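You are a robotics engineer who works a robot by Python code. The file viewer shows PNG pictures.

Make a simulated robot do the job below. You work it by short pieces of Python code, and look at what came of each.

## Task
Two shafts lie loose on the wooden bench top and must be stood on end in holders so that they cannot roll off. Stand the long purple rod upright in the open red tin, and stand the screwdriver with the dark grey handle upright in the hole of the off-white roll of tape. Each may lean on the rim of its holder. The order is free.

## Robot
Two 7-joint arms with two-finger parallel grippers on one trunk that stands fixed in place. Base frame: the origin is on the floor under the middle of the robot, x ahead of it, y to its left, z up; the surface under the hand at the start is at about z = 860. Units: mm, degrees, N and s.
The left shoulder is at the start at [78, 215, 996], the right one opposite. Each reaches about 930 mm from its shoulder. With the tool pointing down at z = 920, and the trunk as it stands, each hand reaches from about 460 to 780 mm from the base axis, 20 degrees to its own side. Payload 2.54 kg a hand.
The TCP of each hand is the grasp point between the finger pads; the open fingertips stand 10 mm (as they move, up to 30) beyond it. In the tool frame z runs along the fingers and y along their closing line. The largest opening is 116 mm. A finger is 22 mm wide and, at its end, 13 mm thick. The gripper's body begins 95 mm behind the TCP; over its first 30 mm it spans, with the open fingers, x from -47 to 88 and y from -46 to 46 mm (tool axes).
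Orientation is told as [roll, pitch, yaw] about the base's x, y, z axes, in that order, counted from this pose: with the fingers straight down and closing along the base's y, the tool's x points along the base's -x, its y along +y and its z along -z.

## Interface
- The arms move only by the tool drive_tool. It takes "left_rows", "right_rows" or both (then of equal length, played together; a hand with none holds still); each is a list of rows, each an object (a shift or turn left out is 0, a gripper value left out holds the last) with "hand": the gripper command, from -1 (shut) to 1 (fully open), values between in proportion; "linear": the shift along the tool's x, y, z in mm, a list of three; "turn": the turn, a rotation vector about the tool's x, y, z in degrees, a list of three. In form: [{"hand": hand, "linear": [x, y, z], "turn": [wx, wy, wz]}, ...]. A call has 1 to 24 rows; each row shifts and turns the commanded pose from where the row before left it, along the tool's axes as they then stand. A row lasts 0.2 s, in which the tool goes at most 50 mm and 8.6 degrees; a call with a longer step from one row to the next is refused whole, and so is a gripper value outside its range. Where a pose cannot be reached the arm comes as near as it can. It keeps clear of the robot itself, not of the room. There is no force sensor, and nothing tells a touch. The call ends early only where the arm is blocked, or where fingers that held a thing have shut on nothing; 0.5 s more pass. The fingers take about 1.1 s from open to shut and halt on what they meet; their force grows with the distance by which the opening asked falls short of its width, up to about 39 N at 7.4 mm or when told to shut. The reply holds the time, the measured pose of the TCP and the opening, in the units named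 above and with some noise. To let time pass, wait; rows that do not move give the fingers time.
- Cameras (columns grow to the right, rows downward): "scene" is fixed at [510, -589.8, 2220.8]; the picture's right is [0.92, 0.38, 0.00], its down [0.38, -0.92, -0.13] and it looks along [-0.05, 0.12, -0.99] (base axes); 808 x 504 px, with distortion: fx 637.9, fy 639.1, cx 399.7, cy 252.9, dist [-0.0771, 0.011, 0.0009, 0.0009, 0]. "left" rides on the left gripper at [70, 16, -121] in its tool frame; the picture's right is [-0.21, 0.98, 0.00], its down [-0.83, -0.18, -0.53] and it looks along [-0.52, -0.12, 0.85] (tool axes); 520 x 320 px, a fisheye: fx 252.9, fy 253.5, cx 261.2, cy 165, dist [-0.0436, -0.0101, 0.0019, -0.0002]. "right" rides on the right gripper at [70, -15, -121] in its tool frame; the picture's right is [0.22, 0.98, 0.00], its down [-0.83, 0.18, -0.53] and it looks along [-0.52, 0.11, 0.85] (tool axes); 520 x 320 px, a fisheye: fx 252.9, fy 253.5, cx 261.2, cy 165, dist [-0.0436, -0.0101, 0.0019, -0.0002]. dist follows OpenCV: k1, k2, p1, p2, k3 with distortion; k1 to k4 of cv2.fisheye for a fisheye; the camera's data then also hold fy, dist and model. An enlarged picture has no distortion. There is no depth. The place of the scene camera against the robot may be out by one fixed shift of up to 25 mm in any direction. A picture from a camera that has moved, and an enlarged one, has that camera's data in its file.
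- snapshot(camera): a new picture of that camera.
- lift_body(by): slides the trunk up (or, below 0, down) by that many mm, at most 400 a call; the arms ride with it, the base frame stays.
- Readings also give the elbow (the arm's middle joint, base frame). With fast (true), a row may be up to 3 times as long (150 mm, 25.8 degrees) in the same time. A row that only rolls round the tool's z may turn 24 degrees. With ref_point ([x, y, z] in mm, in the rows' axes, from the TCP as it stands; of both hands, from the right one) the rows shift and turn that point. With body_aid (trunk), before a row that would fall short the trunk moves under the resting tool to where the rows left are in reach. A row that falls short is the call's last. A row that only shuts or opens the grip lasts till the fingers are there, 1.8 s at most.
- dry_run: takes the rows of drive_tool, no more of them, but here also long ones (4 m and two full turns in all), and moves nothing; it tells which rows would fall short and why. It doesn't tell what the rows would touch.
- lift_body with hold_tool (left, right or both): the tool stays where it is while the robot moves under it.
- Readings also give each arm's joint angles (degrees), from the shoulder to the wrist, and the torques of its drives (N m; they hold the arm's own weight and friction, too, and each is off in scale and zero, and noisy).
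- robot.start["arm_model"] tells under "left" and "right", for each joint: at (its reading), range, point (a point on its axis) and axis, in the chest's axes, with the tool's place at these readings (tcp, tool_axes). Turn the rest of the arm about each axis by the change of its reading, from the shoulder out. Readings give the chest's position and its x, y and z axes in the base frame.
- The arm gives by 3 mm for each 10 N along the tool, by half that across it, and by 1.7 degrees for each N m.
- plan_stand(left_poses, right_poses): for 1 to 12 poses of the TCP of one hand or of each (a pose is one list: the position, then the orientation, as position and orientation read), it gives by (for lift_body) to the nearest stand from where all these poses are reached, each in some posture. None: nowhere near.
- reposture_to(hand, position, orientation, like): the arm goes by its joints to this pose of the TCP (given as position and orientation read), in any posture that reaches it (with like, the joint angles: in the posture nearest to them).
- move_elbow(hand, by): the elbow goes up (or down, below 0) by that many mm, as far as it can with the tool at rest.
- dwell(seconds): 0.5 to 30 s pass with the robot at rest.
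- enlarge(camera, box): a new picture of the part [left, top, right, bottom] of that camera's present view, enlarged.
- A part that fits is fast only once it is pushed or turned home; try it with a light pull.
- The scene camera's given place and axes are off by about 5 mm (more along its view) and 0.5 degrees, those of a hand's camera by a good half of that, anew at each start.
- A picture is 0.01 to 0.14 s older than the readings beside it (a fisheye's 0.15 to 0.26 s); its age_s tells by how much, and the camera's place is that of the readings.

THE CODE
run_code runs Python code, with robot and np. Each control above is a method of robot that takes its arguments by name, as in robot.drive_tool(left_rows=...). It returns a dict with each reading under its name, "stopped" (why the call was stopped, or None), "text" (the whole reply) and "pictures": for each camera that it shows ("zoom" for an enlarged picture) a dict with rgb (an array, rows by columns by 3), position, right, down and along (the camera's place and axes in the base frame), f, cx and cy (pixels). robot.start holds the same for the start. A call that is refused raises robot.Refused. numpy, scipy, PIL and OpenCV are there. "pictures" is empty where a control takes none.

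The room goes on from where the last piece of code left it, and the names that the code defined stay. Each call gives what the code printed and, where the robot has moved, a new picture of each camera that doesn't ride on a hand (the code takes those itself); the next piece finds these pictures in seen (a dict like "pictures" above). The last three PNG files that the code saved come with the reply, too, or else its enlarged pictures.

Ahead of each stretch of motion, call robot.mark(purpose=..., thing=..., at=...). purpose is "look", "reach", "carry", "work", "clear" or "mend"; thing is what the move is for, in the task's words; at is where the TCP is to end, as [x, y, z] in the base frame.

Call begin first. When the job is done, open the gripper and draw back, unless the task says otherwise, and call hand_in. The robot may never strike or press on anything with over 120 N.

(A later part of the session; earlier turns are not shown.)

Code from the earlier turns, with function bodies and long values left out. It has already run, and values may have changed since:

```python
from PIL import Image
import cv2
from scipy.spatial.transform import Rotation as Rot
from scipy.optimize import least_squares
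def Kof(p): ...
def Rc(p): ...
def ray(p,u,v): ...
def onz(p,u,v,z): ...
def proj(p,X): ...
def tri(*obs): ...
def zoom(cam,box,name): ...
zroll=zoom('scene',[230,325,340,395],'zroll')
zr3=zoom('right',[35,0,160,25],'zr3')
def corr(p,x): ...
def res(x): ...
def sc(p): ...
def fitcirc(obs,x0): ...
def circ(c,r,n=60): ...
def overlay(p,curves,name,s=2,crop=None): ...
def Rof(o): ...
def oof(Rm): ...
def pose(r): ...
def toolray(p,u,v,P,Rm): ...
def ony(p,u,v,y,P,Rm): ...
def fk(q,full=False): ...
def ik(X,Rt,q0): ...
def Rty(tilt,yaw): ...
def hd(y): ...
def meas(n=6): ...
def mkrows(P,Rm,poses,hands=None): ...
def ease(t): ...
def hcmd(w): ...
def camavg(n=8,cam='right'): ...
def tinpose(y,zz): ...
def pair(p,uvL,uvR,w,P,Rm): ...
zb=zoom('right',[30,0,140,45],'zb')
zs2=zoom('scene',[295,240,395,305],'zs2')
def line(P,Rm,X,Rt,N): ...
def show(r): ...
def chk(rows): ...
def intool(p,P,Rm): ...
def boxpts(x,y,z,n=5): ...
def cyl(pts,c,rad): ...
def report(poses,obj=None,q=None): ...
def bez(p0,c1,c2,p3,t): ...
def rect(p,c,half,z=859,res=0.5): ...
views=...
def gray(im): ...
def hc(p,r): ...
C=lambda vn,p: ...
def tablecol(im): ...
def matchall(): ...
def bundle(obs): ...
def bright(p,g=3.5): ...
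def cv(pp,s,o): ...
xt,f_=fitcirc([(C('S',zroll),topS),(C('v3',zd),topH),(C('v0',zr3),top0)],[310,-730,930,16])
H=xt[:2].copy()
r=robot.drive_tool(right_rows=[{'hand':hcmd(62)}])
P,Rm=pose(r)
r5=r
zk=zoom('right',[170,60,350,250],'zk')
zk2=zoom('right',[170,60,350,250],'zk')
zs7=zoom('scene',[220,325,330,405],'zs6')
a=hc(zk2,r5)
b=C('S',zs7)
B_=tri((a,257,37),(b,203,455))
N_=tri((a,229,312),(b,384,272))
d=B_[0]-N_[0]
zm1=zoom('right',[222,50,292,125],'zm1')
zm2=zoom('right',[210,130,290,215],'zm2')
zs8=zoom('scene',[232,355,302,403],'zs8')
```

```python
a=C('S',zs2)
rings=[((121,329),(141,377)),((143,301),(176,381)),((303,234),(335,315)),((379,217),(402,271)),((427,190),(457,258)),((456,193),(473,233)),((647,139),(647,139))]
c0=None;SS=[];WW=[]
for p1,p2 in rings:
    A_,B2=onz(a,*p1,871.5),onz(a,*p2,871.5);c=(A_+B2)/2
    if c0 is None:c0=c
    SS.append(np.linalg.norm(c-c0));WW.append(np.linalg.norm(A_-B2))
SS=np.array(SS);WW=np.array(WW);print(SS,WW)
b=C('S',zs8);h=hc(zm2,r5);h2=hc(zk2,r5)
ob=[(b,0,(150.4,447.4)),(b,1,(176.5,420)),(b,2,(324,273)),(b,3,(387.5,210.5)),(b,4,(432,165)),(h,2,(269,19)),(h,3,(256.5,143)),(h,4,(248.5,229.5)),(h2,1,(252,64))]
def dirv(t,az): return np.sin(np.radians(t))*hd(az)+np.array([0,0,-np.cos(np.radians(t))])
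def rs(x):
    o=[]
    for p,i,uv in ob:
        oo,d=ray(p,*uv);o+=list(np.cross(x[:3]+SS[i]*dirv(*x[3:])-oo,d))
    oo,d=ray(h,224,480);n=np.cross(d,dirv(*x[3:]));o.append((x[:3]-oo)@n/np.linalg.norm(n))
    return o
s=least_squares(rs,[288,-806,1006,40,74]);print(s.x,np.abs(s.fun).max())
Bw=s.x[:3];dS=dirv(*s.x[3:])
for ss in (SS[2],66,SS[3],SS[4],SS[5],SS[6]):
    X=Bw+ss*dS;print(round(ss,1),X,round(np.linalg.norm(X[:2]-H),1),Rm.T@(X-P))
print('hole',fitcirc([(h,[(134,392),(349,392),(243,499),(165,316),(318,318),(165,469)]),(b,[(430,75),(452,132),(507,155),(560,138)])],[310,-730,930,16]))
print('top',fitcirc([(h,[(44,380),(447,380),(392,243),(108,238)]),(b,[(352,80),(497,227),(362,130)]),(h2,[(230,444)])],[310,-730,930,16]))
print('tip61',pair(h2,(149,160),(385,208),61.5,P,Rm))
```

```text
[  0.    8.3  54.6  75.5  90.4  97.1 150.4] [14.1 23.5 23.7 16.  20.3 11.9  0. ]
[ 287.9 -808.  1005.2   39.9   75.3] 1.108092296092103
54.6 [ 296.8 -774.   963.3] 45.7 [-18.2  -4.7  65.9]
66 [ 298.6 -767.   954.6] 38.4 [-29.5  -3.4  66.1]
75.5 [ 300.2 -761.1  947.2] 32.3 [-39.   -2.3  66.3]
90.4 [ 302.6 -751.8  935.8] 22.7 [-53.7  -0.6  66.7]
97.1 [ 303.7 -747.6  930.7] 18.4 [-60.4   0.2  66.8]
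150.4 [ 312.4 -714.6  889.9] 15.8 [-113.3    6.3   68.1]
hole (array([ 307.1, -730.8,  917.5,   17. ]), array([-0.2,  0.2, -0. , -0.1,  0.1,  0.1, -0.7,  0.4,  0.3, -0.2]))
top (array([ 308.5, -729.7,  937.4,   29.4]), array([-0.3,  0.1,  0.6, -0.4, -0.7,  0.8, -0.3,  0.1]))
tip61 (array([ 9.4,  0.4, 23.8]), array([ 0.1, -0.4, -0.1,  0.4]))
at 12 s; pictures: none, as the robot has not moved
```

```python
def sdverts(B,t,az,ph):
    d=dirv(t,az);e1=hd(az+90);e2=np.cross(d,e1);V=[]
    for i in range(6):
        for k in range(8):
            an=np.radians(ph+45*k);V.append(B+SS[i]*d+WW[i]/2/np.cos(np.pi/8)*(np.cos(an)*e1+np.sin(an)*e2))
    return np.array(V)
V=sdverts(Bw,*s.x[3:],0)
overlay(bright(hc(zm1,r5),2),[V],'o1');overlay(bright(h,1.5),[V,circ(xt[:3],xt[3]),circ([*H,940],28.7)],'o2');overlay(bright(b,1.8),[V,circ(xt[:3],xt[3]),circ([*H,940],28.7)],'o3')
```

```text
at 12 s; pictures: o1.png, o2.png, o3.png
```

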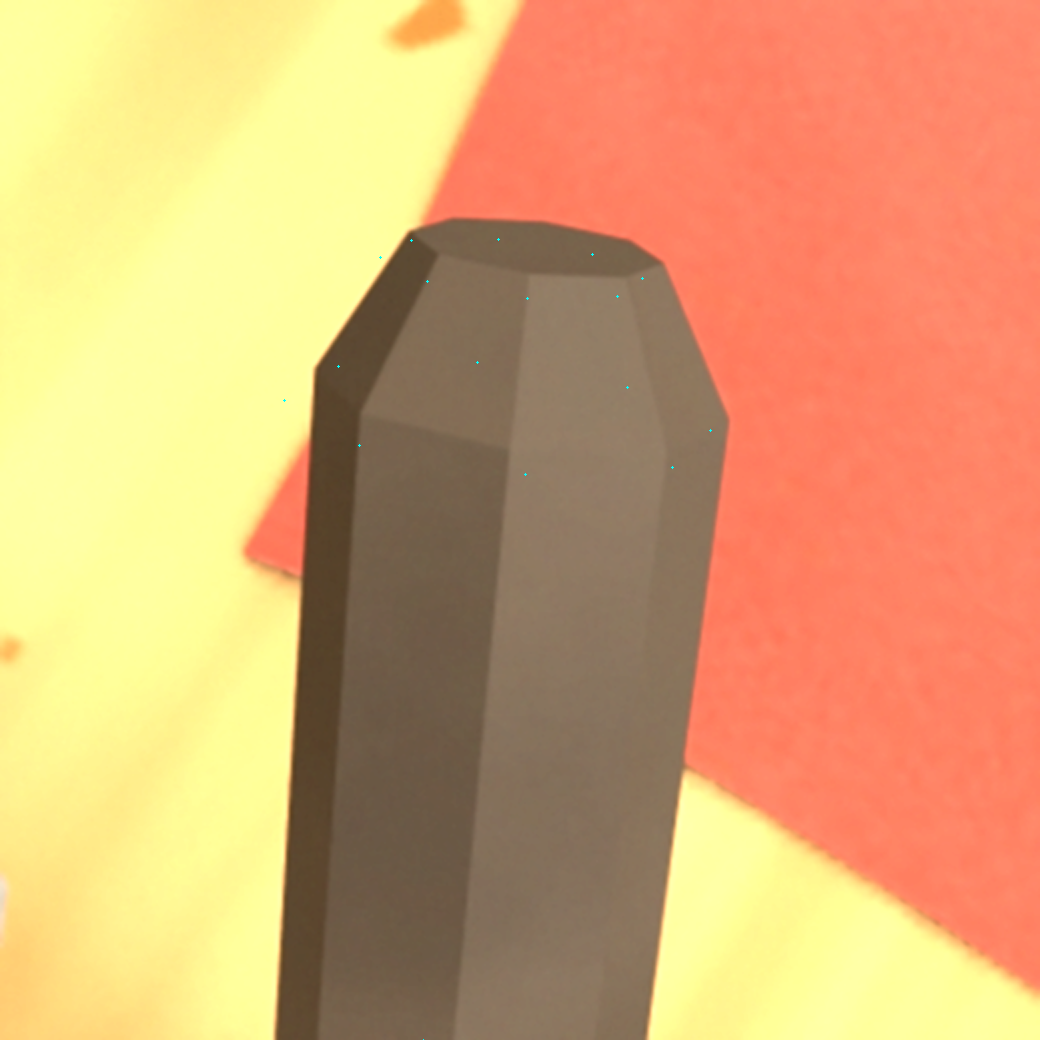

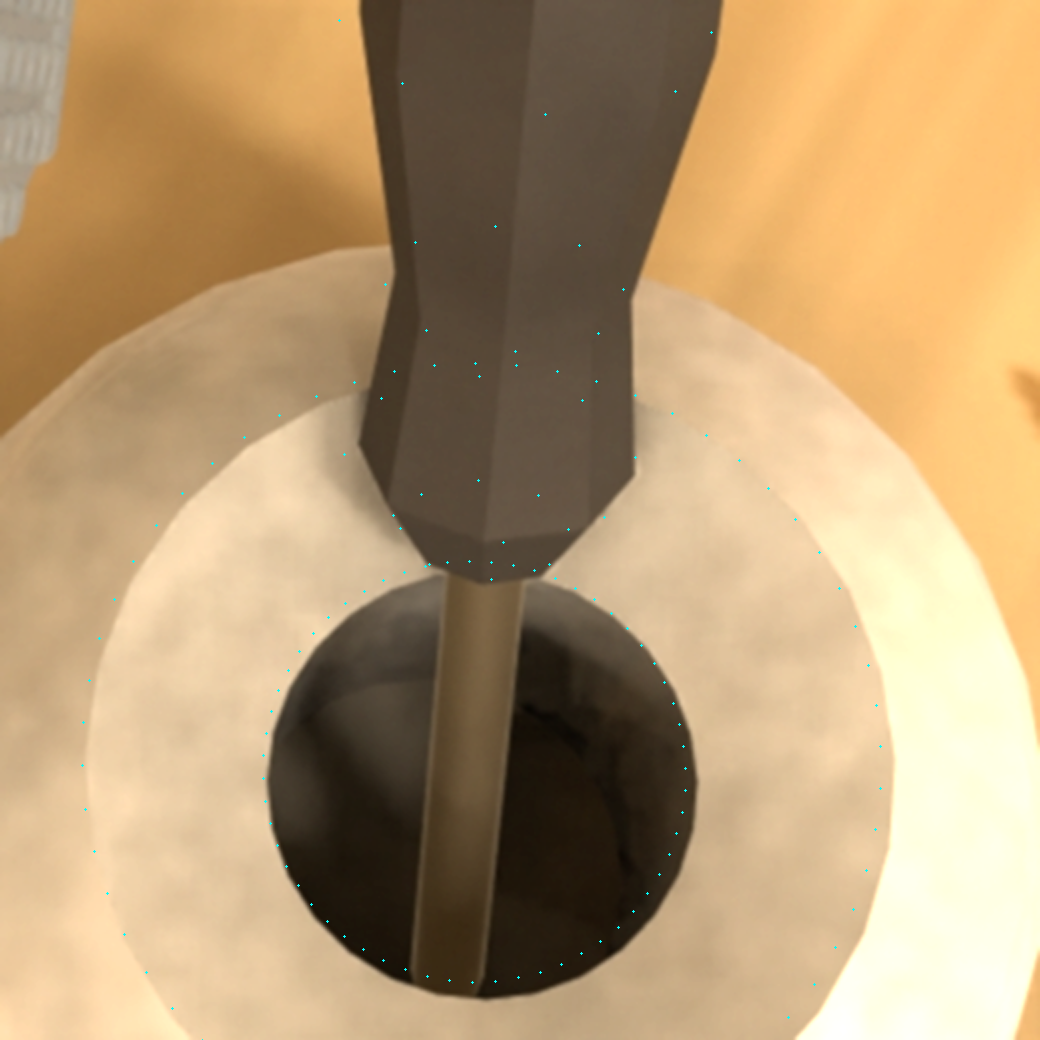

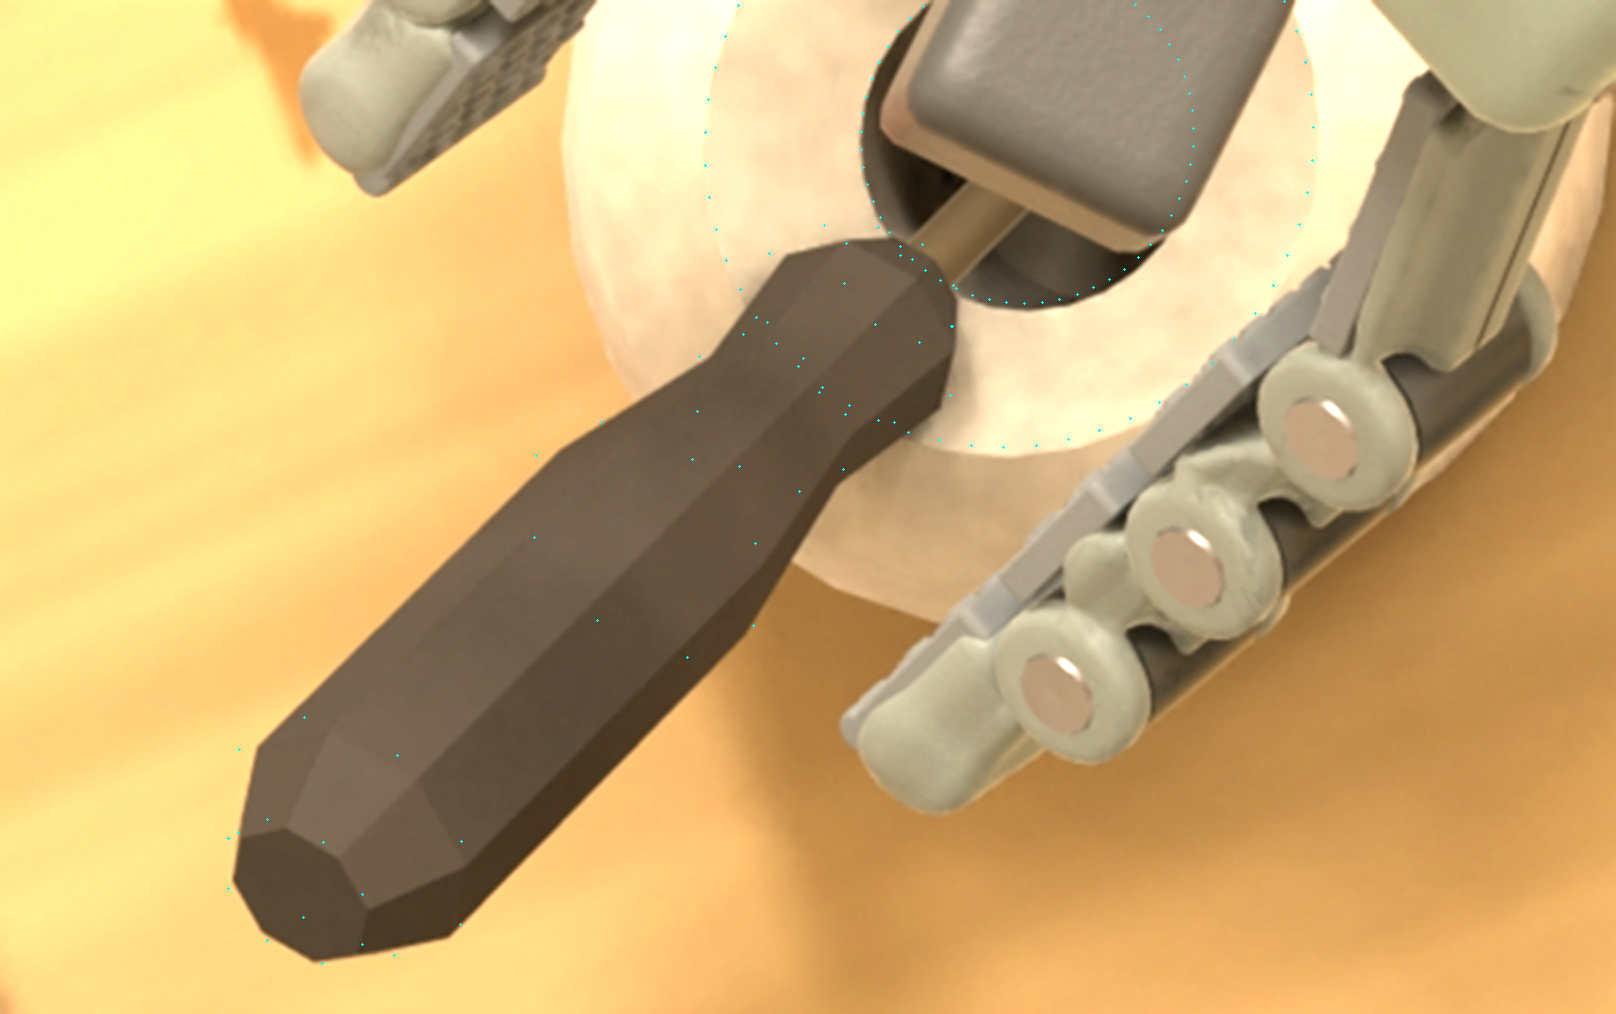

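```python
zn1=zoom('right',[130,40,290,200],'zn1');zn2=zoom('right',[160,170,330,290],'zn2');zn3=zoom('right',[260,120,420,280],'zn3')
views['v5']=dict(pose=pose(r5),pics=[zk2,zn1,zn2,zn3])
obs=matchall();XB,camf=bundle(obs)
h1,h,b=C('v5',zm1),C('v5',zm2),C('S',zs8)
c2=lambda pp:cv(pp,2,(0,0))
vo=[('h1',0,c2([(410,231),(437,254),(529,273),(626,277),(664,263),(629,240),(544,221),(452,218)])),
('h1',1,c2([(315,370),(362,414),(511,451),(665,452),(729,418)])),
('h',3,c2([(394,274),(632,298)])),('h',4,c2([(358,443),(388,503),(484,541),(587,528),(635,474)])),
('b',0,c2([(233,880),(240,836),(285,828),(340,858),(368,909),(361,952),(316,962),(262,932)])),
('b',1,c2([(258,745),(330,729),(416,778),(470,864),(449,936)])),('b',4,c2([(785,256),(846,240),(920,278),(957,350),(941,407)]))]
ringH=c2([(267,780),(698,785),(485,999),(330,633),(636,635),(330,937),(640,935)]);ringB=c2([(861,150),(1025,310),(1120,283),(900,25)])
topH_=c2([(87,760),(894,762),(215,475),(795,510),(864,935)]);topB=c2([(706,160),(1005,456),(1130,427),(1319,130)])
def rs(x):
    cams={'h1':corr(h1,np.r_[x[7:10],0,0,0]),'h':corr(h,np.r_[x[7:10],0,0,0]),'b':b}
    V=sdverts(x[:3],*x[3:6]).reshape(6,8,3);V=V.mean(1,keepdims=True)+(V-V.mean(1,keepdims=True))*x[6];o=[]
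    for cn,i,pp in vo:
        for uv in pp:
            oo,d=ray(cams[cn],*uv);e=np.cross(V[i]-oo,d);o+=list(e[np.argmin((e**2).sum(1))]/.3)
    for cn,pp,z,rr in (('h',ringH,930.7,x[12]),('b',ringB,930.7,x[12]),('h',topH_,940,x[13]),('b',topB,940,x[13])):
        o+=[(np.linalg.norm(onz(cams[cn],u,v,z)[:2]-x[10:12])-rr)/.2 for u,v in pp]
    return np.r_[o,x[7:10]/.7]
s=least_squares(rs,np.r_[Bw,40,75,5,.96,0,0,0,H,16,29]);print(s.x.round(2).tolist(),np.abs(s.fun).max())
Bw=s.x[:3]-s.x[7:10];dS=dirv(*s.x[3:5]);H5=s.x[10:12]-s.x[7:9]
for ss in (0,SS[2],66,SS[3],SS[4],SS[5],SS[6]):
    X=Bw+ss*dS;print(round(ss,1),X,round(np.linalg.norm(X[:2]-H5),1),Rm.T@(X-P))
print('roll top',fitcirc([(C('S',zroll),[(239,264),(451,264),(345,157),(345,372)]),(C('v0',zr3),[(335,250),(360,216),(427,305),(402,343)]),(C('v1',zb),[(292,360),(250,401),(180,382),(275,280)])],[300,-740,930,25]))
h2=C('v5',zk2)
for nm,u1,u2 in (('pinL',(70,184),(527.5,346.5)),('cornerL',(149,160),(421,360))):
    X=tri((h2,*u1),(b,*u2));print(nm,Rm.T@(X[0]-P),X[1])
```

```text
zn1 (520, 520, 3) 665.2 435.8 415.0
zn2 (520, 520, 3) 660.1 314.8 59.4
zn3 (520, 520, 3) 619.6 2.9 139.3
mount [0.11, 3.1, -3.73, 0.31, 0.08, 0.13] [0.91, 1.14, 0.83, 0.11, 0.12, 0.12, 0.92] table 859.1 S [1.59, -9.02, -15.36, 0.14, -0.21, -0.15] L [-2.18, 0.35, 1.22, 0.21, -0.05, -0.11]
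[[0.04, 0.2, -0.16, 0.07, 0.09, 0.12], [-0.12, -0.16, 0.18, 0.05, -0.05, -0.17], [0.08, -0.03, -0.0, -0.0, -0.01, -0.02], [0.01, 0.1, -0.05, 0.07, 0.0, -0.06], [0.03, -0.12, 0.03, -0.07, -0.01, 0.07]]
res mm [(0, 'v0', 0.3), (0, 'v3', 0.3), (0, 'S', 0.2), (0, 'v5', 0.3), (2, 'v0', 0.1), (2, 'S', 0.1), (3, 'v0', 0.2), (3, 'v1', 0.1), (3, 'S', 0.0), (3, 'L', 0.2), (4, 'v0', 0.3), (4, 'v1', 0.5), (4, 'S', 0.1), (4, 'L', 0.2), (5, 'v0', 0.1), (5, 'v1', 0.2), (5, 'S', 0.2), (5, 'L', 0.2), (6, 'v0', 0.1), (6, 'v1', 0.3), (6, 'S', 0.2), (7, 'v0', 0.2), (7, 'S', 0.2), (7, 'L', 0.2), (7, 'v5', 0.1), (8, 'v0', 0.3), (8, 'v1', 0.5), (8, 'v3', 0.3), (8, 'S', 0.1), (9, 'v0', 0.2), (9, 'v3', 0.0), (9, 'S', 0.3), (9, 'L', 0.5), (9, 'v5', 0.2), (10, 'v0', 0.6), (10, 'v1', 0.9), (10, 'v3', 0.8), (10, 'S', 0.2), (10, 'L', 0.4), (10, 'v5', 0.1), (11, 'v0', 0.1), (11, 'S', 0.1), (12, 'v0', 0.3), (12, 'v1', 0.4), (12, 'v2', 0.1), (12, 'S', 0.2), (12, 'L', 0.6), (14, 'v0', 0.2), (14, 'S', 0.2), (14, 'L', 0.1), (15, 'v0', 0.3), (15, 'v1', 0.2), (15, 'S', 0.2), (15, 'L', 0.2), (16, 'v0', 0.2), (16, 'S', 0.1), (16, 'L', 0.2), (18, 'v0', 0.1), (18, 'S', 0.1), (19, 'v0', 0.3), (19, 'S', 0.1), (19, 'L', 0.3), (20, 'v0', 0.2), (20, 'S', 0.3), (20, 'L', 0.4), (23, 'v0', 0.2), (23, 'S', 0.1), (24, 'v0', 0.1), (24, 'S', 0.1), (25, 'v0', 1.9), (25, 'v1', 0.4), (25, 'S', 1.7), (25, 'L', 0.3)]
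[288.79, -806.95, 1009.37, 39.31, 74.86, 9.34, 0.95, 0.98, -0.44, -0.24, 309.67, -730.06, 16.17, 28.99] 2.541263454961573
0 [ 287.8 -806.5 1009.6] 79.7 [ 38.6 -10.2  60.7]
54.6 [ 296.8 -773.1  967.3] 45.1 [-15.7  -4.3  62.5]
66 [ 298.7 -766.1  958.5] 37.9 [-27.   -3.1  62.9]
75.5 [ 300.3 -760.3  951.2] 31.8 [-36.5  -2.1  63.2]
90.4 [ 302.8 -751.2  939.7] 22.4 [-51.2  -0.4  63.7]
97.1 [ 303.9 -747.1  934.4] 18.1 [-57.9   0.3  64. ]
150.4 [ 312.7 -714.6  893.3] 15.6 [-110.8    6.1   65.7]
roll top (array([ 309.2, -729.7,  940. ,   29. ]), array([-0.2,  0.3, -0.5,  0.6, -0.6,  0.2, -0.8, -0.9, -0. ,  0.3,  0.5,
        1.1]))
pinL [  8.9 -44.4   2.7] [0.4, 0.4]
cornerL [  7.2 -31.7  29.3] [0.8, 0.8]
at 12 s; pictures: zn1.png, zn2.png, zn3.png
```

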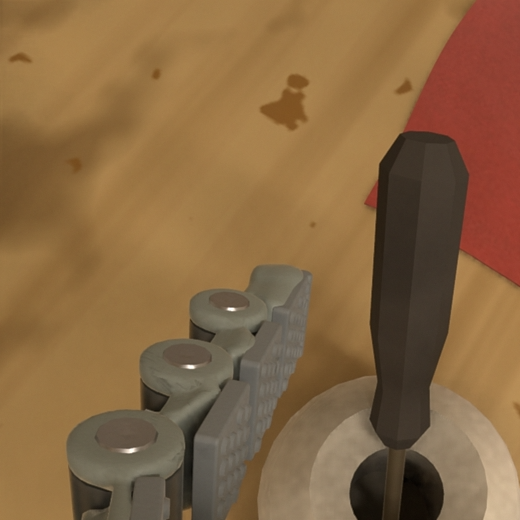

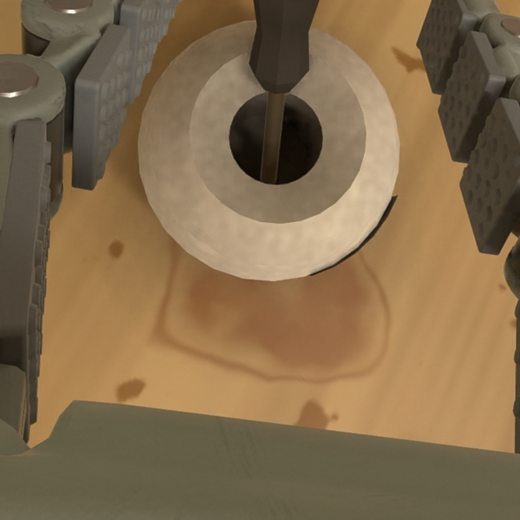

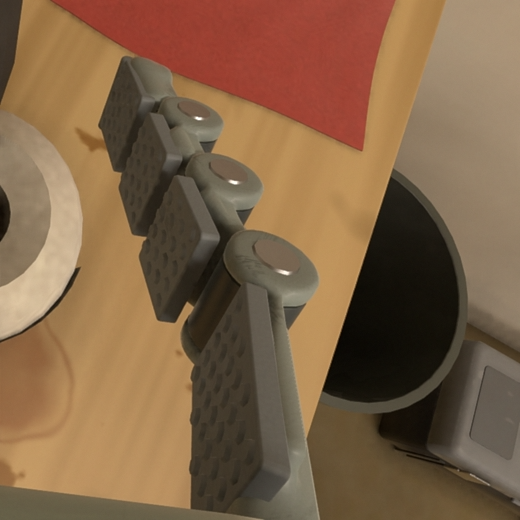

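```python
gT=np.array([0,0,20.])
Rg=Rty(-67,74.9);gp=Bw+63*dS;G=gp-Rg@gT
bT=Rg.T@(Bw-G);dT=Rg.T@dS;print(G,bT,dT.round(3).tolist())
beta=np.degrees(np.arccos(dT[2]));print(beta)
app=line(P,Rm,G,Rg,5)
def lerpR(Ra,Rb,t): return Ra@Rot.from_rotvec(Rot.from_matrix(Ra.T@Rb).as_rotvec()*t).as_matrix()
Rz=lambda a:Rot.from_euler('z',a,degrees=True).as_matrix()
def flip_path(G,Rg,AZ=80):
    Rn=Rty(-(180-beta),AZ);Rf=Rn@Rz(-180)
    Xf=np.r_[H,960]-Rf@bT
    up=np.array([0,0,1.])-.2*hd(75)
    ps=[(G+k*up,Rg) for k in (8,25,47,66)]
    top=G+80*up+10*hd(75)
    ps+=[(G+76*up+4*hd(75),Rg@Rz(-6)),(top,Rg@Rz(-14.4))]
    a=-14.4
    for da in (15,22,23.5,23.5,23.5,18):
        a-=da;ps.append((top,Rg@Rz(a)))
    for t,ta in ((.1,.205),(.28,.405),(.5,.6),(.72,.78),(.9,.92),(1,1)):
        ps.append((top+(Xf-top)*np.array([t,t,t*t]),lerpR(Rg,Rn,t)@Rz(a+(-180-a)*ta)))
    return ps,Xf,Rf
fp,Xf,Rf=flip_path(G,Rg);print('tip dir',(Rf@dT).round(3).tolist())
SD=np.linspace(bT,bT+150.4*dT,15)
report(app,None,np.array(r['right_joint angles']))
report(fp+[(Xf-[0,0,68],Rf)],SD,ik(G,Rg,np.array(r['right_joint angles']))[0])
print([round(float(np.linalg.norm(x['turn'])),1) for x in mkrows(G,Rg,fp)])
print(robot.dry_run(right_rows=mkrows(P,Rm,app+fp+[(Xf-[0,0,68],Rf)]))['text'])
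```

```text
[ 303.  -750.2  968.7] [60.5  0.  37.7] [-0.96, -0.0, -0.281]
106.30875809664026
tip dir [-0.0, 0.0, 1.0]
[ 307.8 -739.6 1012.3] hand: tab 126 tin 116 roll 46 q [118.  -1.  90.  95.  37.  40.  32.] e 0
[ 306.6 -742.4 1000.8] hand: tab 115 tin 100 roll 36 q [117.  -2.  92.  99.  39.  33.  30.] e 0
[ 305.2 -745.5  988. ] hand: tab 104 tin 89 roll 24 q [115.  -3.  94. 103.  41.  24.  29.] e 0
[ 303.9 -748.3  976.5] hand: tab 91 tin 87 roll 14 q [115.  -4.  97. 106.  42.  16.  28.] e 0
[ 303.  -750.2  968.7] hand: tab 76 tin 76 roll 8 q [114.  -4.  99. 108.  43.  10.  28.] e 0
[ 302.6 -751.8  976.7] hand: tab 84 tin 84 roll 16 | obj tab 42 tin 229 roll -37 q [115.  -4.  99. 108.  39.  11.  30.] e 0
[ 301.7 -755.   993.7] hand: tab 101 tin 97 roll 33 | obj tab 59 tin 232 roll -20 q [117.  -3.  97. 107.  38.  12.  29.] e 0
[ 300.6 -759.3 1015.7] hand: tab 123 tin 108 roll 55 | obj tab 81 tin 236 roll 2 q [118.  -3.  95. 105.  37.  14.  28.] e 0
[ 299.6 -763.  1034.7] hand: tab 142 tin 120 roll 74 | obj tab 100 tin 239 roll 21 q [120.  -3.  94. 104.  36.  16.  27.] e 0
[ 300.1 -761.  1044.7] hand: tab 150 tin 127 roll 81 | obj tab 111 tin 242 roll 31 q [121.  -3.  94. 103.  33.  17.  23.] e 0
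[ 301.5 -756.  1048.7] hand: tab 153 tin 132 roll 80 | obj tab 117 tin 243 roll 37 q [122.  -4.  94. 104.  29.  17.  18.] e 0
[ 301.5 -756.  1048.7] hand: tab 153 tin 141 roll 73 | obj tab 124 tin 256 roll 45 q [124.  -4.  96. 104.  22.  16.   9.] e 0
[ 301.5 -756.  1048.7] hand: tab 146 tin 151 roll 67 | obj tab 143 tin 279 roll 66 q [126.  -4.  98. 104.  12.  16.  -4.] e 0
[ 301.5 -756.  1048.7] hand: tab 144 tin 158 roll 65 | obj tab 171 tin 297 roll 96 q [129.  -3. 100. 104.   1.  15. -18.] e 0
[ 301.5 -756.  1048.7] hand: tab 145 tin 140 roll 65 | obj tab 167 tin 292 roll 93 q [131.  -3. 102. 104. -10.  15. -32.] e 0
[ 301.5 -756.  1048.7] hand: tab 145 tin 123 roll 66 | obj tab 146 tin 280 roll 69 q [134.  -2. 104. 104. -21.  16. -47.] e 0
[ 301.5 -756.  1048.7] hand: tab 138 tin 126 roll 70 | obj tab 132 tin 275 roll 53 q [136.  -2. 106. 104. -29.  17. -58.] e 0
[ 302.6 -751.5 1048.5] hand: tab 134 tin 128 roll 72 | obj tab 128 tin 270 roll 48 q [136.  -3. 107. 105. -33.  16. -62.] e 0
[ 304.6 -743.5 1047.1] hand: tab 130 tin 121 roll 75 | obj tab 123 tin 263 roll 43 q [135.  -4. 106. 107. -37.  15. -66.] e 0
[ 307.  -733.6 1043.7] hand: tab 125 tin 105 roll 75 | obj tab 117 tin 255 roll 38 q [133.  -6. 106. 110. -40.  12. -69.] e 0
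[ 309.5 -723.7 1038.3] hand: tab 120 tin 90 roll 74 | obj tab 111 tin 249 roll 31 q [130.  -9. 105. 112. -43.   9. -71.] e 0
[ 311.5 -715.7 1032.4] hand: tab 115 tin 81 roll 72 | obj tab 105 tin 244 roll 25 q [127. -11. 104. 115. -45.   6. -72.] e 0
[ 312.6 -711.2 1028.6] hand: tab 112 tin 78 roll 70 | obj tab 101 tin 242 roll 21 q [125. -12. 103. 116. -46.   5. -72.] e 0
[ 312.6 -711.2  960.6] hand: tab 44 tin 49 roll 2 | obj tab 33 tin 242 roll -47 q [110. -12. 101. 118. -39.  -3. -67.] e 0
[0.0, 0.0, 0.0, 0.0, 6.0, 8.4, 15.0, 22.0, 23.5, 23.5, 23.5, 18.0, 8.4, 8.5, 8.4, 7.8, 6.1, 3.5]
every row is in reach
at 12 s; pictures: scene
```

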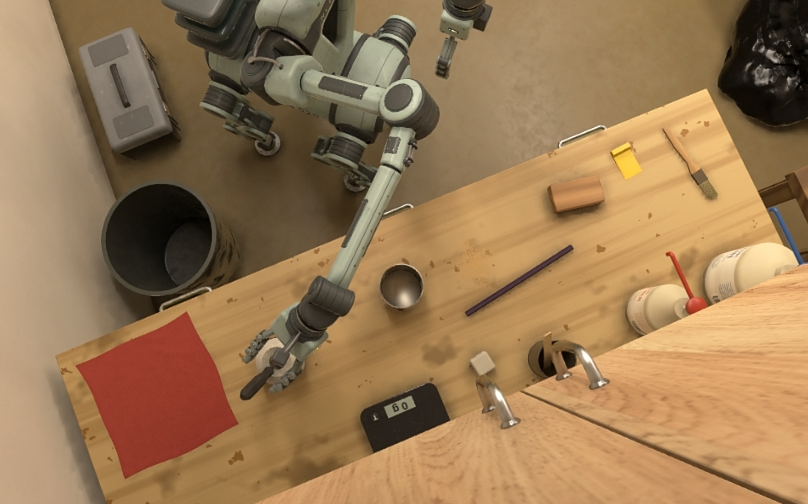

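```python
rows=mkrows(P,Rm,app,[hcmd(46)]*5);chk(rows)
robot.mark(purpose='mend',thing='screwdriver with the dark grey handle, which leans too far: grip it at mid handle',at=G.tolist())
r=robot.drive_tool(right_rows=rows+[{'hand':-1}]);show(r);print(G,oof(Rg))
r6=r;P,Rm=pose(r)
zo=zoom('right',[150,10,400,290],'zo')
zs9=zoom('scene',[220,325,330,405],'zs9')
```

```text
5 rows; max step 13.2 5.1
{'stopped': None, 'time_s': 14.3, 'right_position': [302.8, -748.8, 968.2], 'right_orientation': [0.2, 66.7, 75.2], 'right_gripper_width': 23.5, 'right_joint angles': [114.1, -3.8, 98.9, 108.3, 43.8, 10.7, 26.5], 'right_joint torques': [12.47, -3.43, -9.37, -3.02, -0.11, -1.39, 0.09], 'right_elbow': [397.8, -212.0, 1132.5], "right joints allow a turn about the tool's z of": [170.0, -300.0], 'chest position': [47.7, 0.1, 995.4]}
[ 303.  -750.2  968.7] [ 0.  67.  74.9]
zo (520, 520, 3) 349.9 226.3 297.9
zs9 (507, 808, 3) 3978.7 1188.5 -449.8
at 14 s; pictures: scene, zo.png, zs9.png
```

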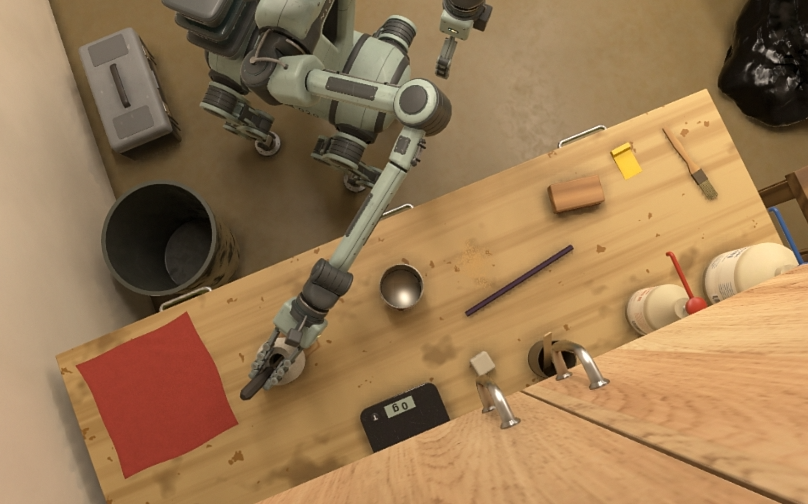

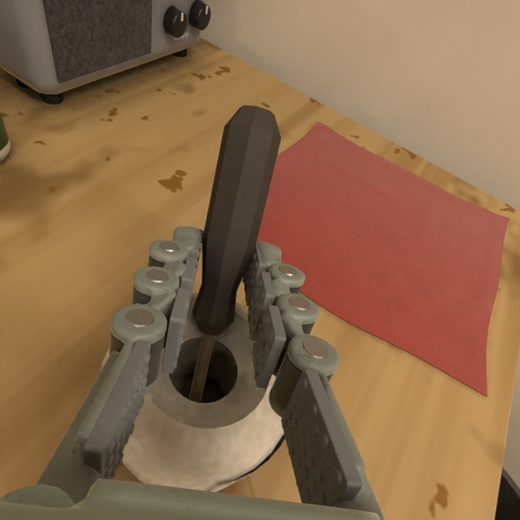

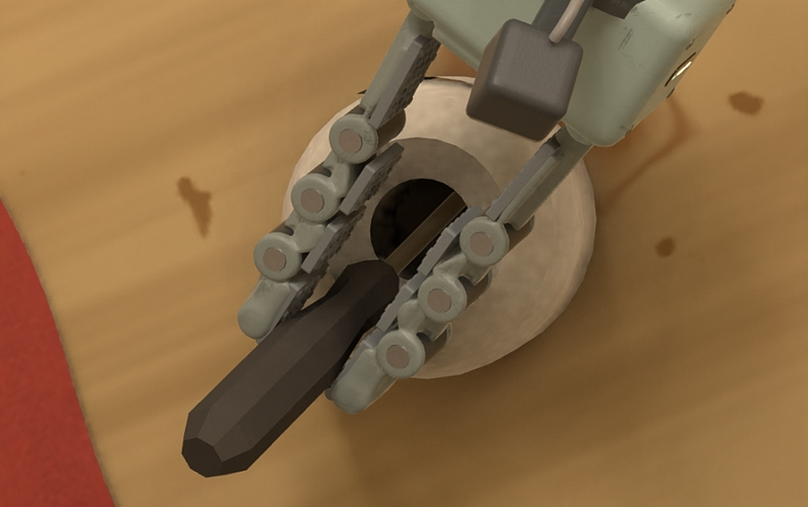

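```python
a=hc(zo,r6);b=C('S',zs9)
print('ring1',tri((a,251.5,128),(b,219,439)),Bw+SS[1]*dS,'ring4',tri((a,214.5,317),(b,373,287)),Bw+SS[4]*dS)
zo1=zoom('right',[215,20,325,195],'zo1')
bT=Rm.T@(Bw-P);dT=Rm.T@dS;print(bT,dT.round(3).tolist())
fp,Xf,Rf=flip_path(P,Rm,AZ=76)
rows=mkrows(P,Rm,fp)
for x in rows:
    if np.linalg.norm(x['turn'])>8.6:
        assert np.linalg.norm(x['linear'])<1e-6
        x['linear']=[0,0,0];x['turn']=[0,0,x['turn'][2]]
chk(rows)
d=robot.dry_run(right_rows=rows);print(d['text'])
if d['text']=='every row is in reach':
    robot.mark(purpose='mend',thing='screwdriver with the dark grey handle: stand it handle down in the hole of the roll of tape',at=(Xf-[0,0,68]).tolist())
    r=robot.drive_tool(right_rows=rows);show(r);print(Xf,oof(Rf))
    r7=r;P,Rm=pose(r)
    zp=zoom('right',[120,0,400,200],'zp')
    zo2=zoom('right',[215,20,325,195],'zo2')
    zs10=zoom('scene',[230,325,340,395],'zs10')
```

```text
ring1 (array([ 290.2, -800.7, 1005.1]), [0.7, 0.7]) [ 289.2 -801.4 1003.2] ring4 (array([ 302.5, -750.9,  938.5]), [1.5, 1.5]) [ 302.8 -751.2  939.7]
zo1 (520, 520, 3) 650.1 232.1 440.5
[61.6 -0.4 38.4] [-0.961, -0.003, -0.276]
18 rows; max step 22.4 23.5
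every row is in reach
{'stopped': None, 'time_s': 18.2, 'right_position': [315.2, -712.7, 1030.3], 'right_orientation': [0.0, -73.7, -104.3], 'right_gripper_width': 23.5, 'right_joint angles': [126.7, -10.6, 106.0, 112.5, -42.9, 12.9, -74.9], 'right_joint torques': [11.98, -3.48, -8.29, -4.41, -0.44, 0.41, 0.03], 'right_elbow': [359.2, -167.7, 1200.8], "right joints allow a turn about the tool's z of": [10.0, -120.0], 'chest position': [48.2, 0.0, 996.6]}
[ 314.4 -711.3 1029.9] [   0.   -73.7 -104. ]
zp (520, 520, 3) 324.9 262.9 387.4
zo2 (520, 520, 3) 650.1 232.1 440.5
zs10 (507, 808, 3) 4551.8 1228.9 -514.6
at 18 s; pictures: scene, zp.png, zo2.png, zs10.png
```

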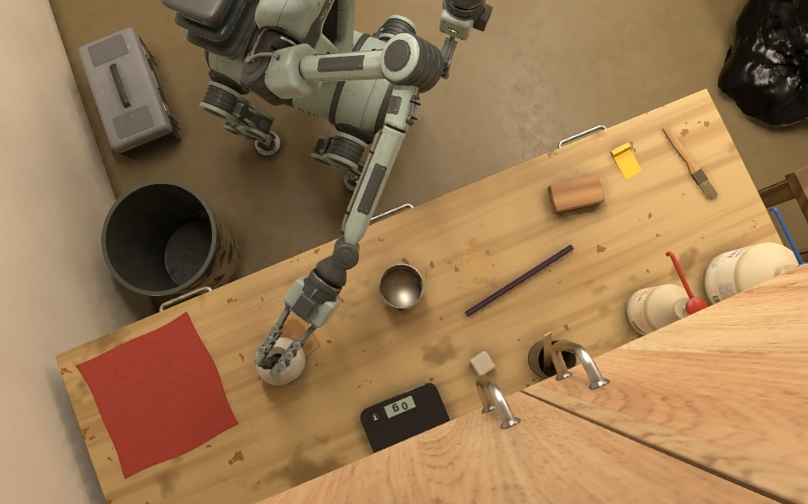

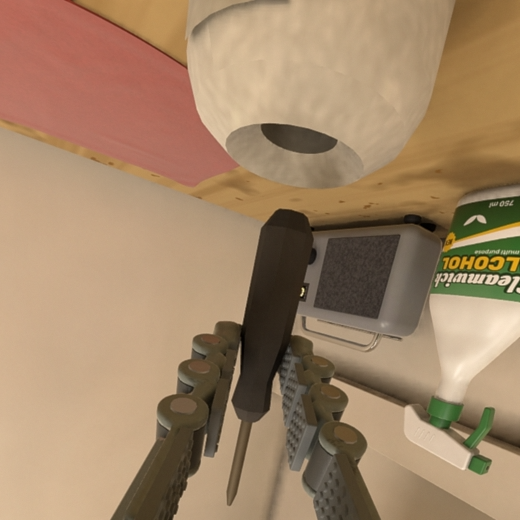

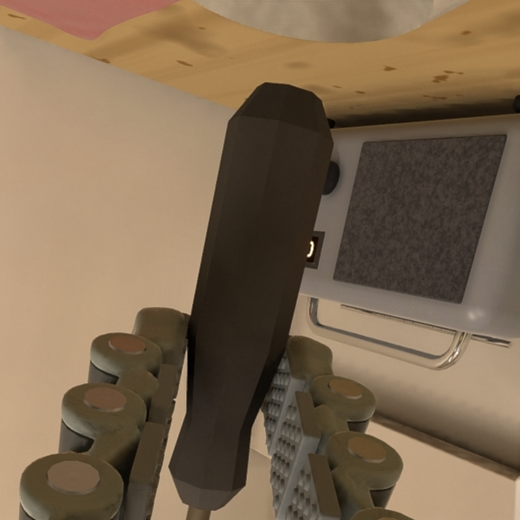

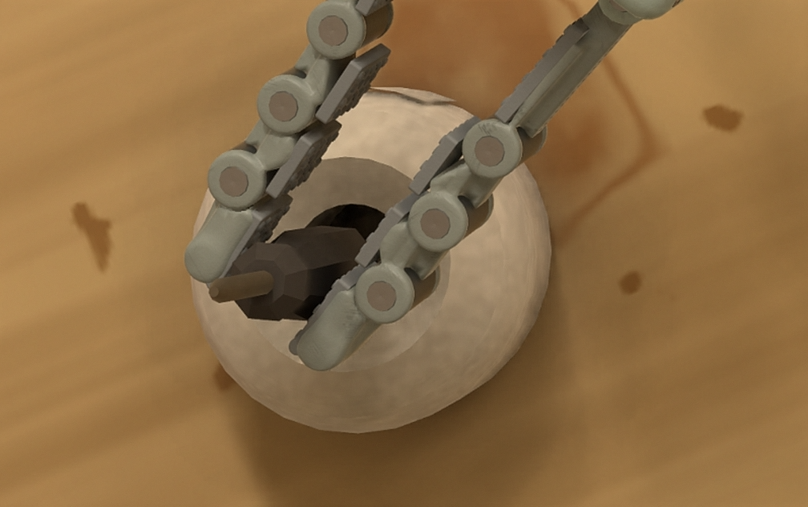

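```python
a=hc(zp,r7);a2=hc(zo2,r7);b=C('S',zs10)
ob=[(a,6,(229,505)),(b,6,(211,293)),(b,5,(262,283)),(a2,1,(281,129)),(a2,4,(208,476)),(a2,3,(217,424))]
def rs(x):
    o=[];d0=np.r_[x[3:5],1];d0/=np.linalg.norm(d0)
    for p,i,uv in ob:
        oo,d=ray(p,*uv);o+=list(np.cross(x[:3]+SS[i]*d0-oo,d))
    return o
s=least_squares(rs,[309,-730,960,0,0]);print(s.x.round(3).tolist(),np.abs(s.fun).max(),'pred',P+Rm@bT,(Rm@dT).round(3).tolist())
print('tip',tri((a,229,505),(b,211,293)))
print('roll',fitcirc([(a,[(225,143),(363,168),(315,187),(280,123)]),(C('S',zroll),[(239,264),(451,264),(345,157),(345,372)])],[309,-730,940,29]))
Bn=s.x[:3];dn=np.r_[s.x[3:5],1];dn/=np.linalg.norm(dn)
cs=[circ(Bn+SS[i]*dn,WW[i]*.514,25) for i in (0,1,2,4,5)]+[circ(xt[:3],xt[3]),circ([*H,940],29)]
overlay(a,cs,'o1');overlay(bright(b,1.5),cs,'o2',4,(180,140,470,390))
```

```text
[311.61, -727.9, 959.361, -0.008, -0.019] 0.5900243976594091 pred [ 310.  -731.5  960.4] [-0.004, -0.004, 1.0]
tip (array([ 310.4, -730.7, 1110.3]), [0.2, 0.2])
roll (array([ 308.4, -730.1,  939. ,   28.9]), array([ 1.5, -0.7, -0.7, -0.7, -0.8,  1.1, -0.3,  0.7]))
at 18 s; pictures: o1.png, o2.png
```

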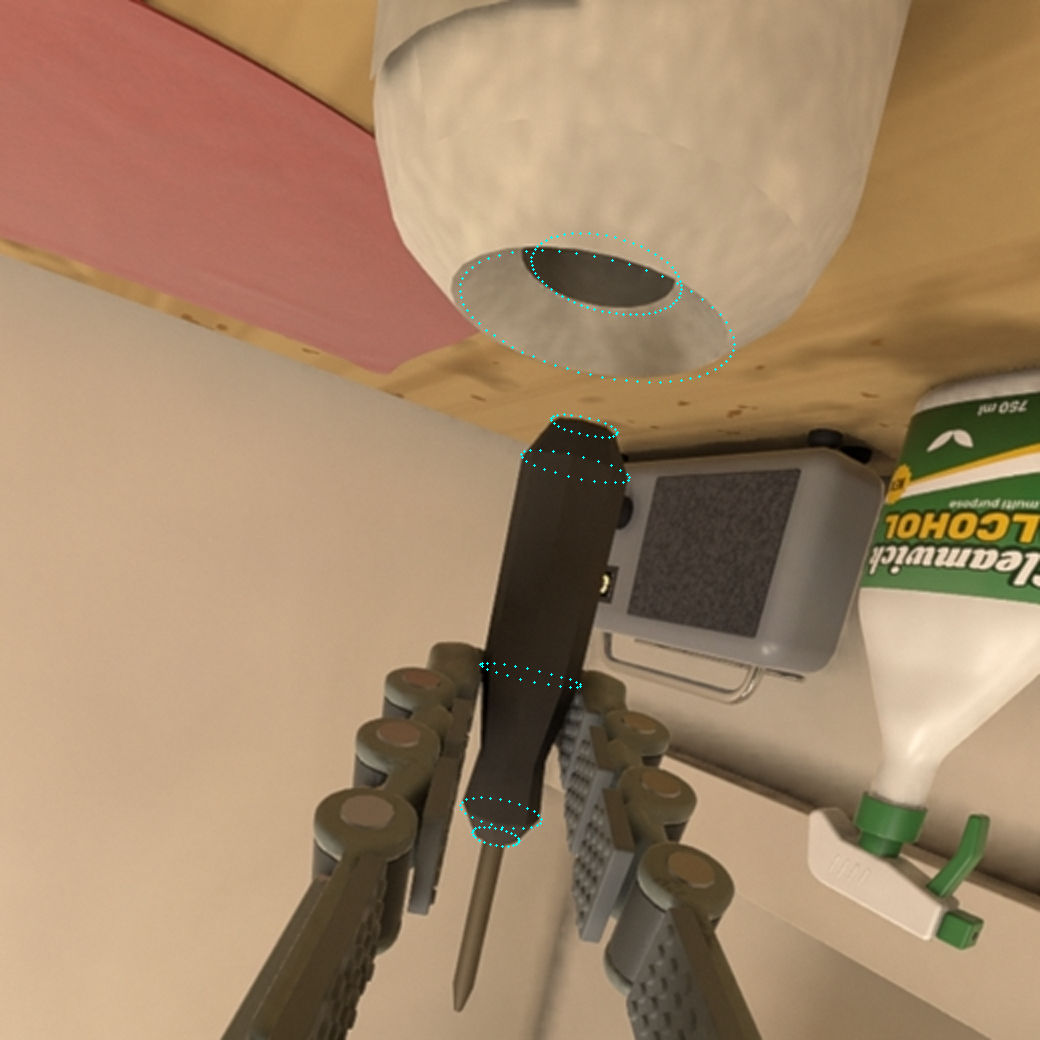

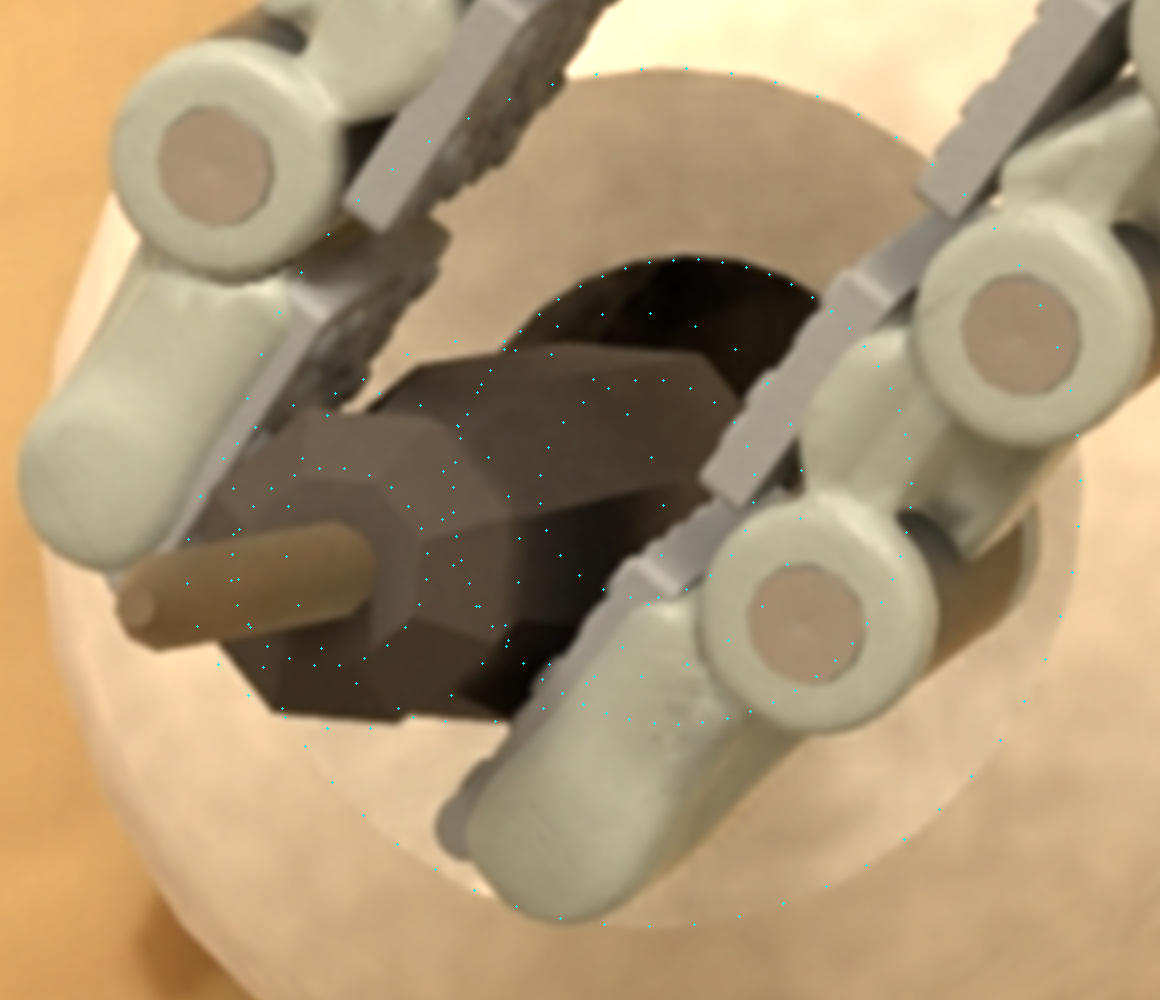

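```python
dxy=np.array([-2.5,-1.3,0]);Xf=P+dxy+[0,0,-67.5]
poses=[(P+dxy*min(1,t*3.5)+[0,0,-67.5*t],Rm) for t in (.1,.28,.48,.66,.82,.93,1)]
rows=mkrows(P,Rm,poses);chk(rows)
robot.mark(purpose='mend',thing='screwdriver with the dark grey handle: stand it handle down in the hole of the roll of tape',at=Xf.tolist())
r=robot.drive_tool(right_rows=rows);show(r);print(Xf)
r8=r;P,Rm=pose(r)
zq=zoom('right',[120,0,400,240],'zq')
zo3=zoom('right',[215,20,325,195],'zo3')
zs11=zoom('scene',[230,325,340,395],'zs11')
```

```text
7 rows; max step 13.5 0.0
{'stopped': None, 'time_s': 21.0, 'right_position': [312.2, -713.9, 962.4], 'right_orientation': [0.3, -73.6, -104.6], 'right_gripper_width': 23.5, 'right_joint angles': [122.8, -7.3, 112.4, 115.1, -74.9, 14.0, -36.6], 'right_joint torques': [11.8, -4.18, -8.53, -3.84, -0.36, 1.33, 0.07], 'right_elbow': [375.2, -188.0, 1175.4], "right joints allow a turn about the tool's z of": [0.0, -140.0], 'chest position': [48.0, 0.0, 996.5]}
[ 312.7 -714.   962.8]
zq (520, 520, 3) 324.9 262.9 356.1
zo3 (520, 520, 3) 650.1 232.1 440.5
zs11 (507, 808, 3) 4551.8 1228.9 -514.6
at 21 s; pictures: scene, zq.png, zo3.png, zs11.png
```

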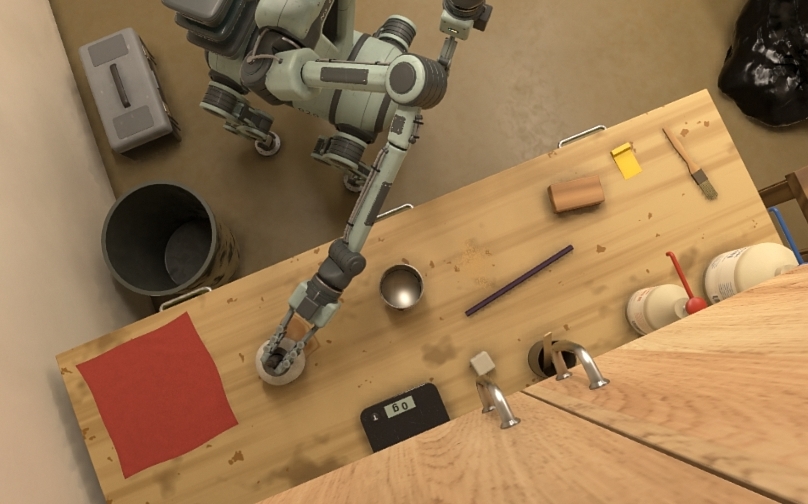

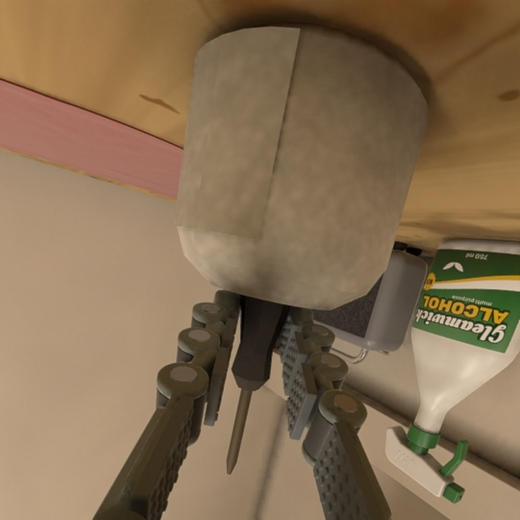

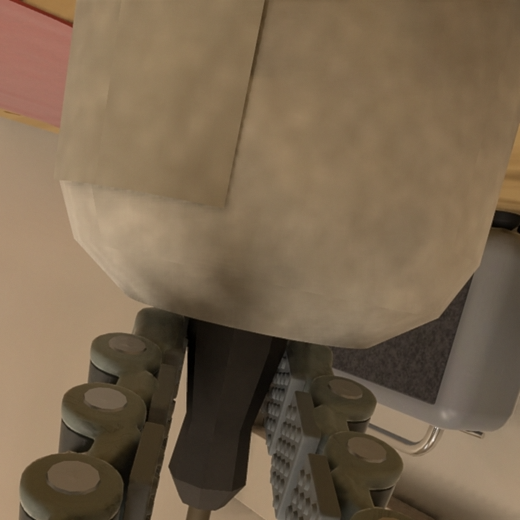

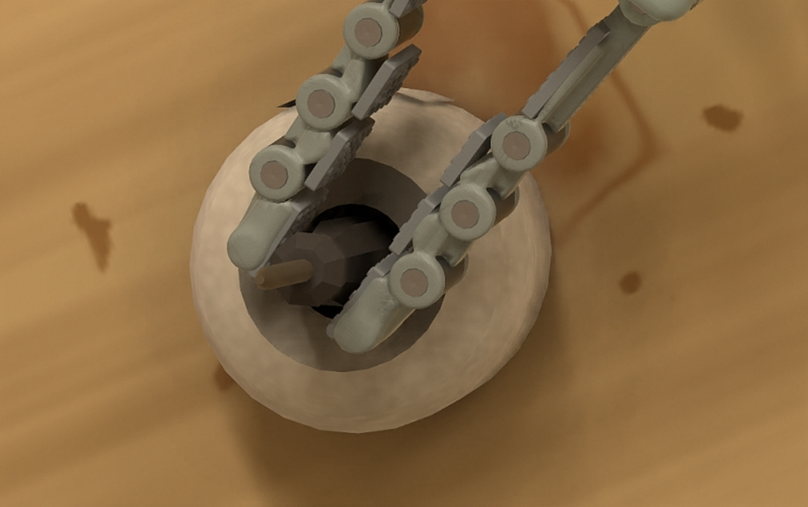

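```python
robot.mark(purpose='clear',thing='screwdriver with the dark grey handle',at=(P-50*Rm[:,2]+[0,0,40]).tolist())
r=robot.drive_tool(right_rows=[{'hand':hcmd(60)}]);show(r)
P,Rm=pose(r);r9=r
zq2=zoom('right',[120,0,400,240],'zq')
zs12=zoom('scene',[230,325,340,395],'zs12')
zsR=zoom('scene',[370,160,700,390],'zsR')
```

```text
{'stopped': None, 'time_s': 21.9, 'right_position': [312.2, -713.9, 962.3], 'right_orientation': [0.3, -73.6, -104.6], 'right_gripper_width': 60.0, 'right_joint angles': [122.7, -7.3, 112.5, 115.1, -75.1, 14.0, -36.4], 'right_joint torques': [11.94, -4.0, -7.9, -3.61, -0.19, 1.32, 0.1], 'right_elbow': [373.5, -186.8, 1179.4], "right joints allow a turn about the tool's z of": [0.0, -140.0], 'chest position': [48.1, 0.0, 996.9]}
zq (520, 520, 3) 324.9 262.9 356.1
zs12 (507, 808, 3) 4551.8 1228.9 -514.6
zsR (507, 808, 3) 1381.3 104.8 204.8
at 22 s; pictures: scene, zq.png, zs12.png, zsR.png
```

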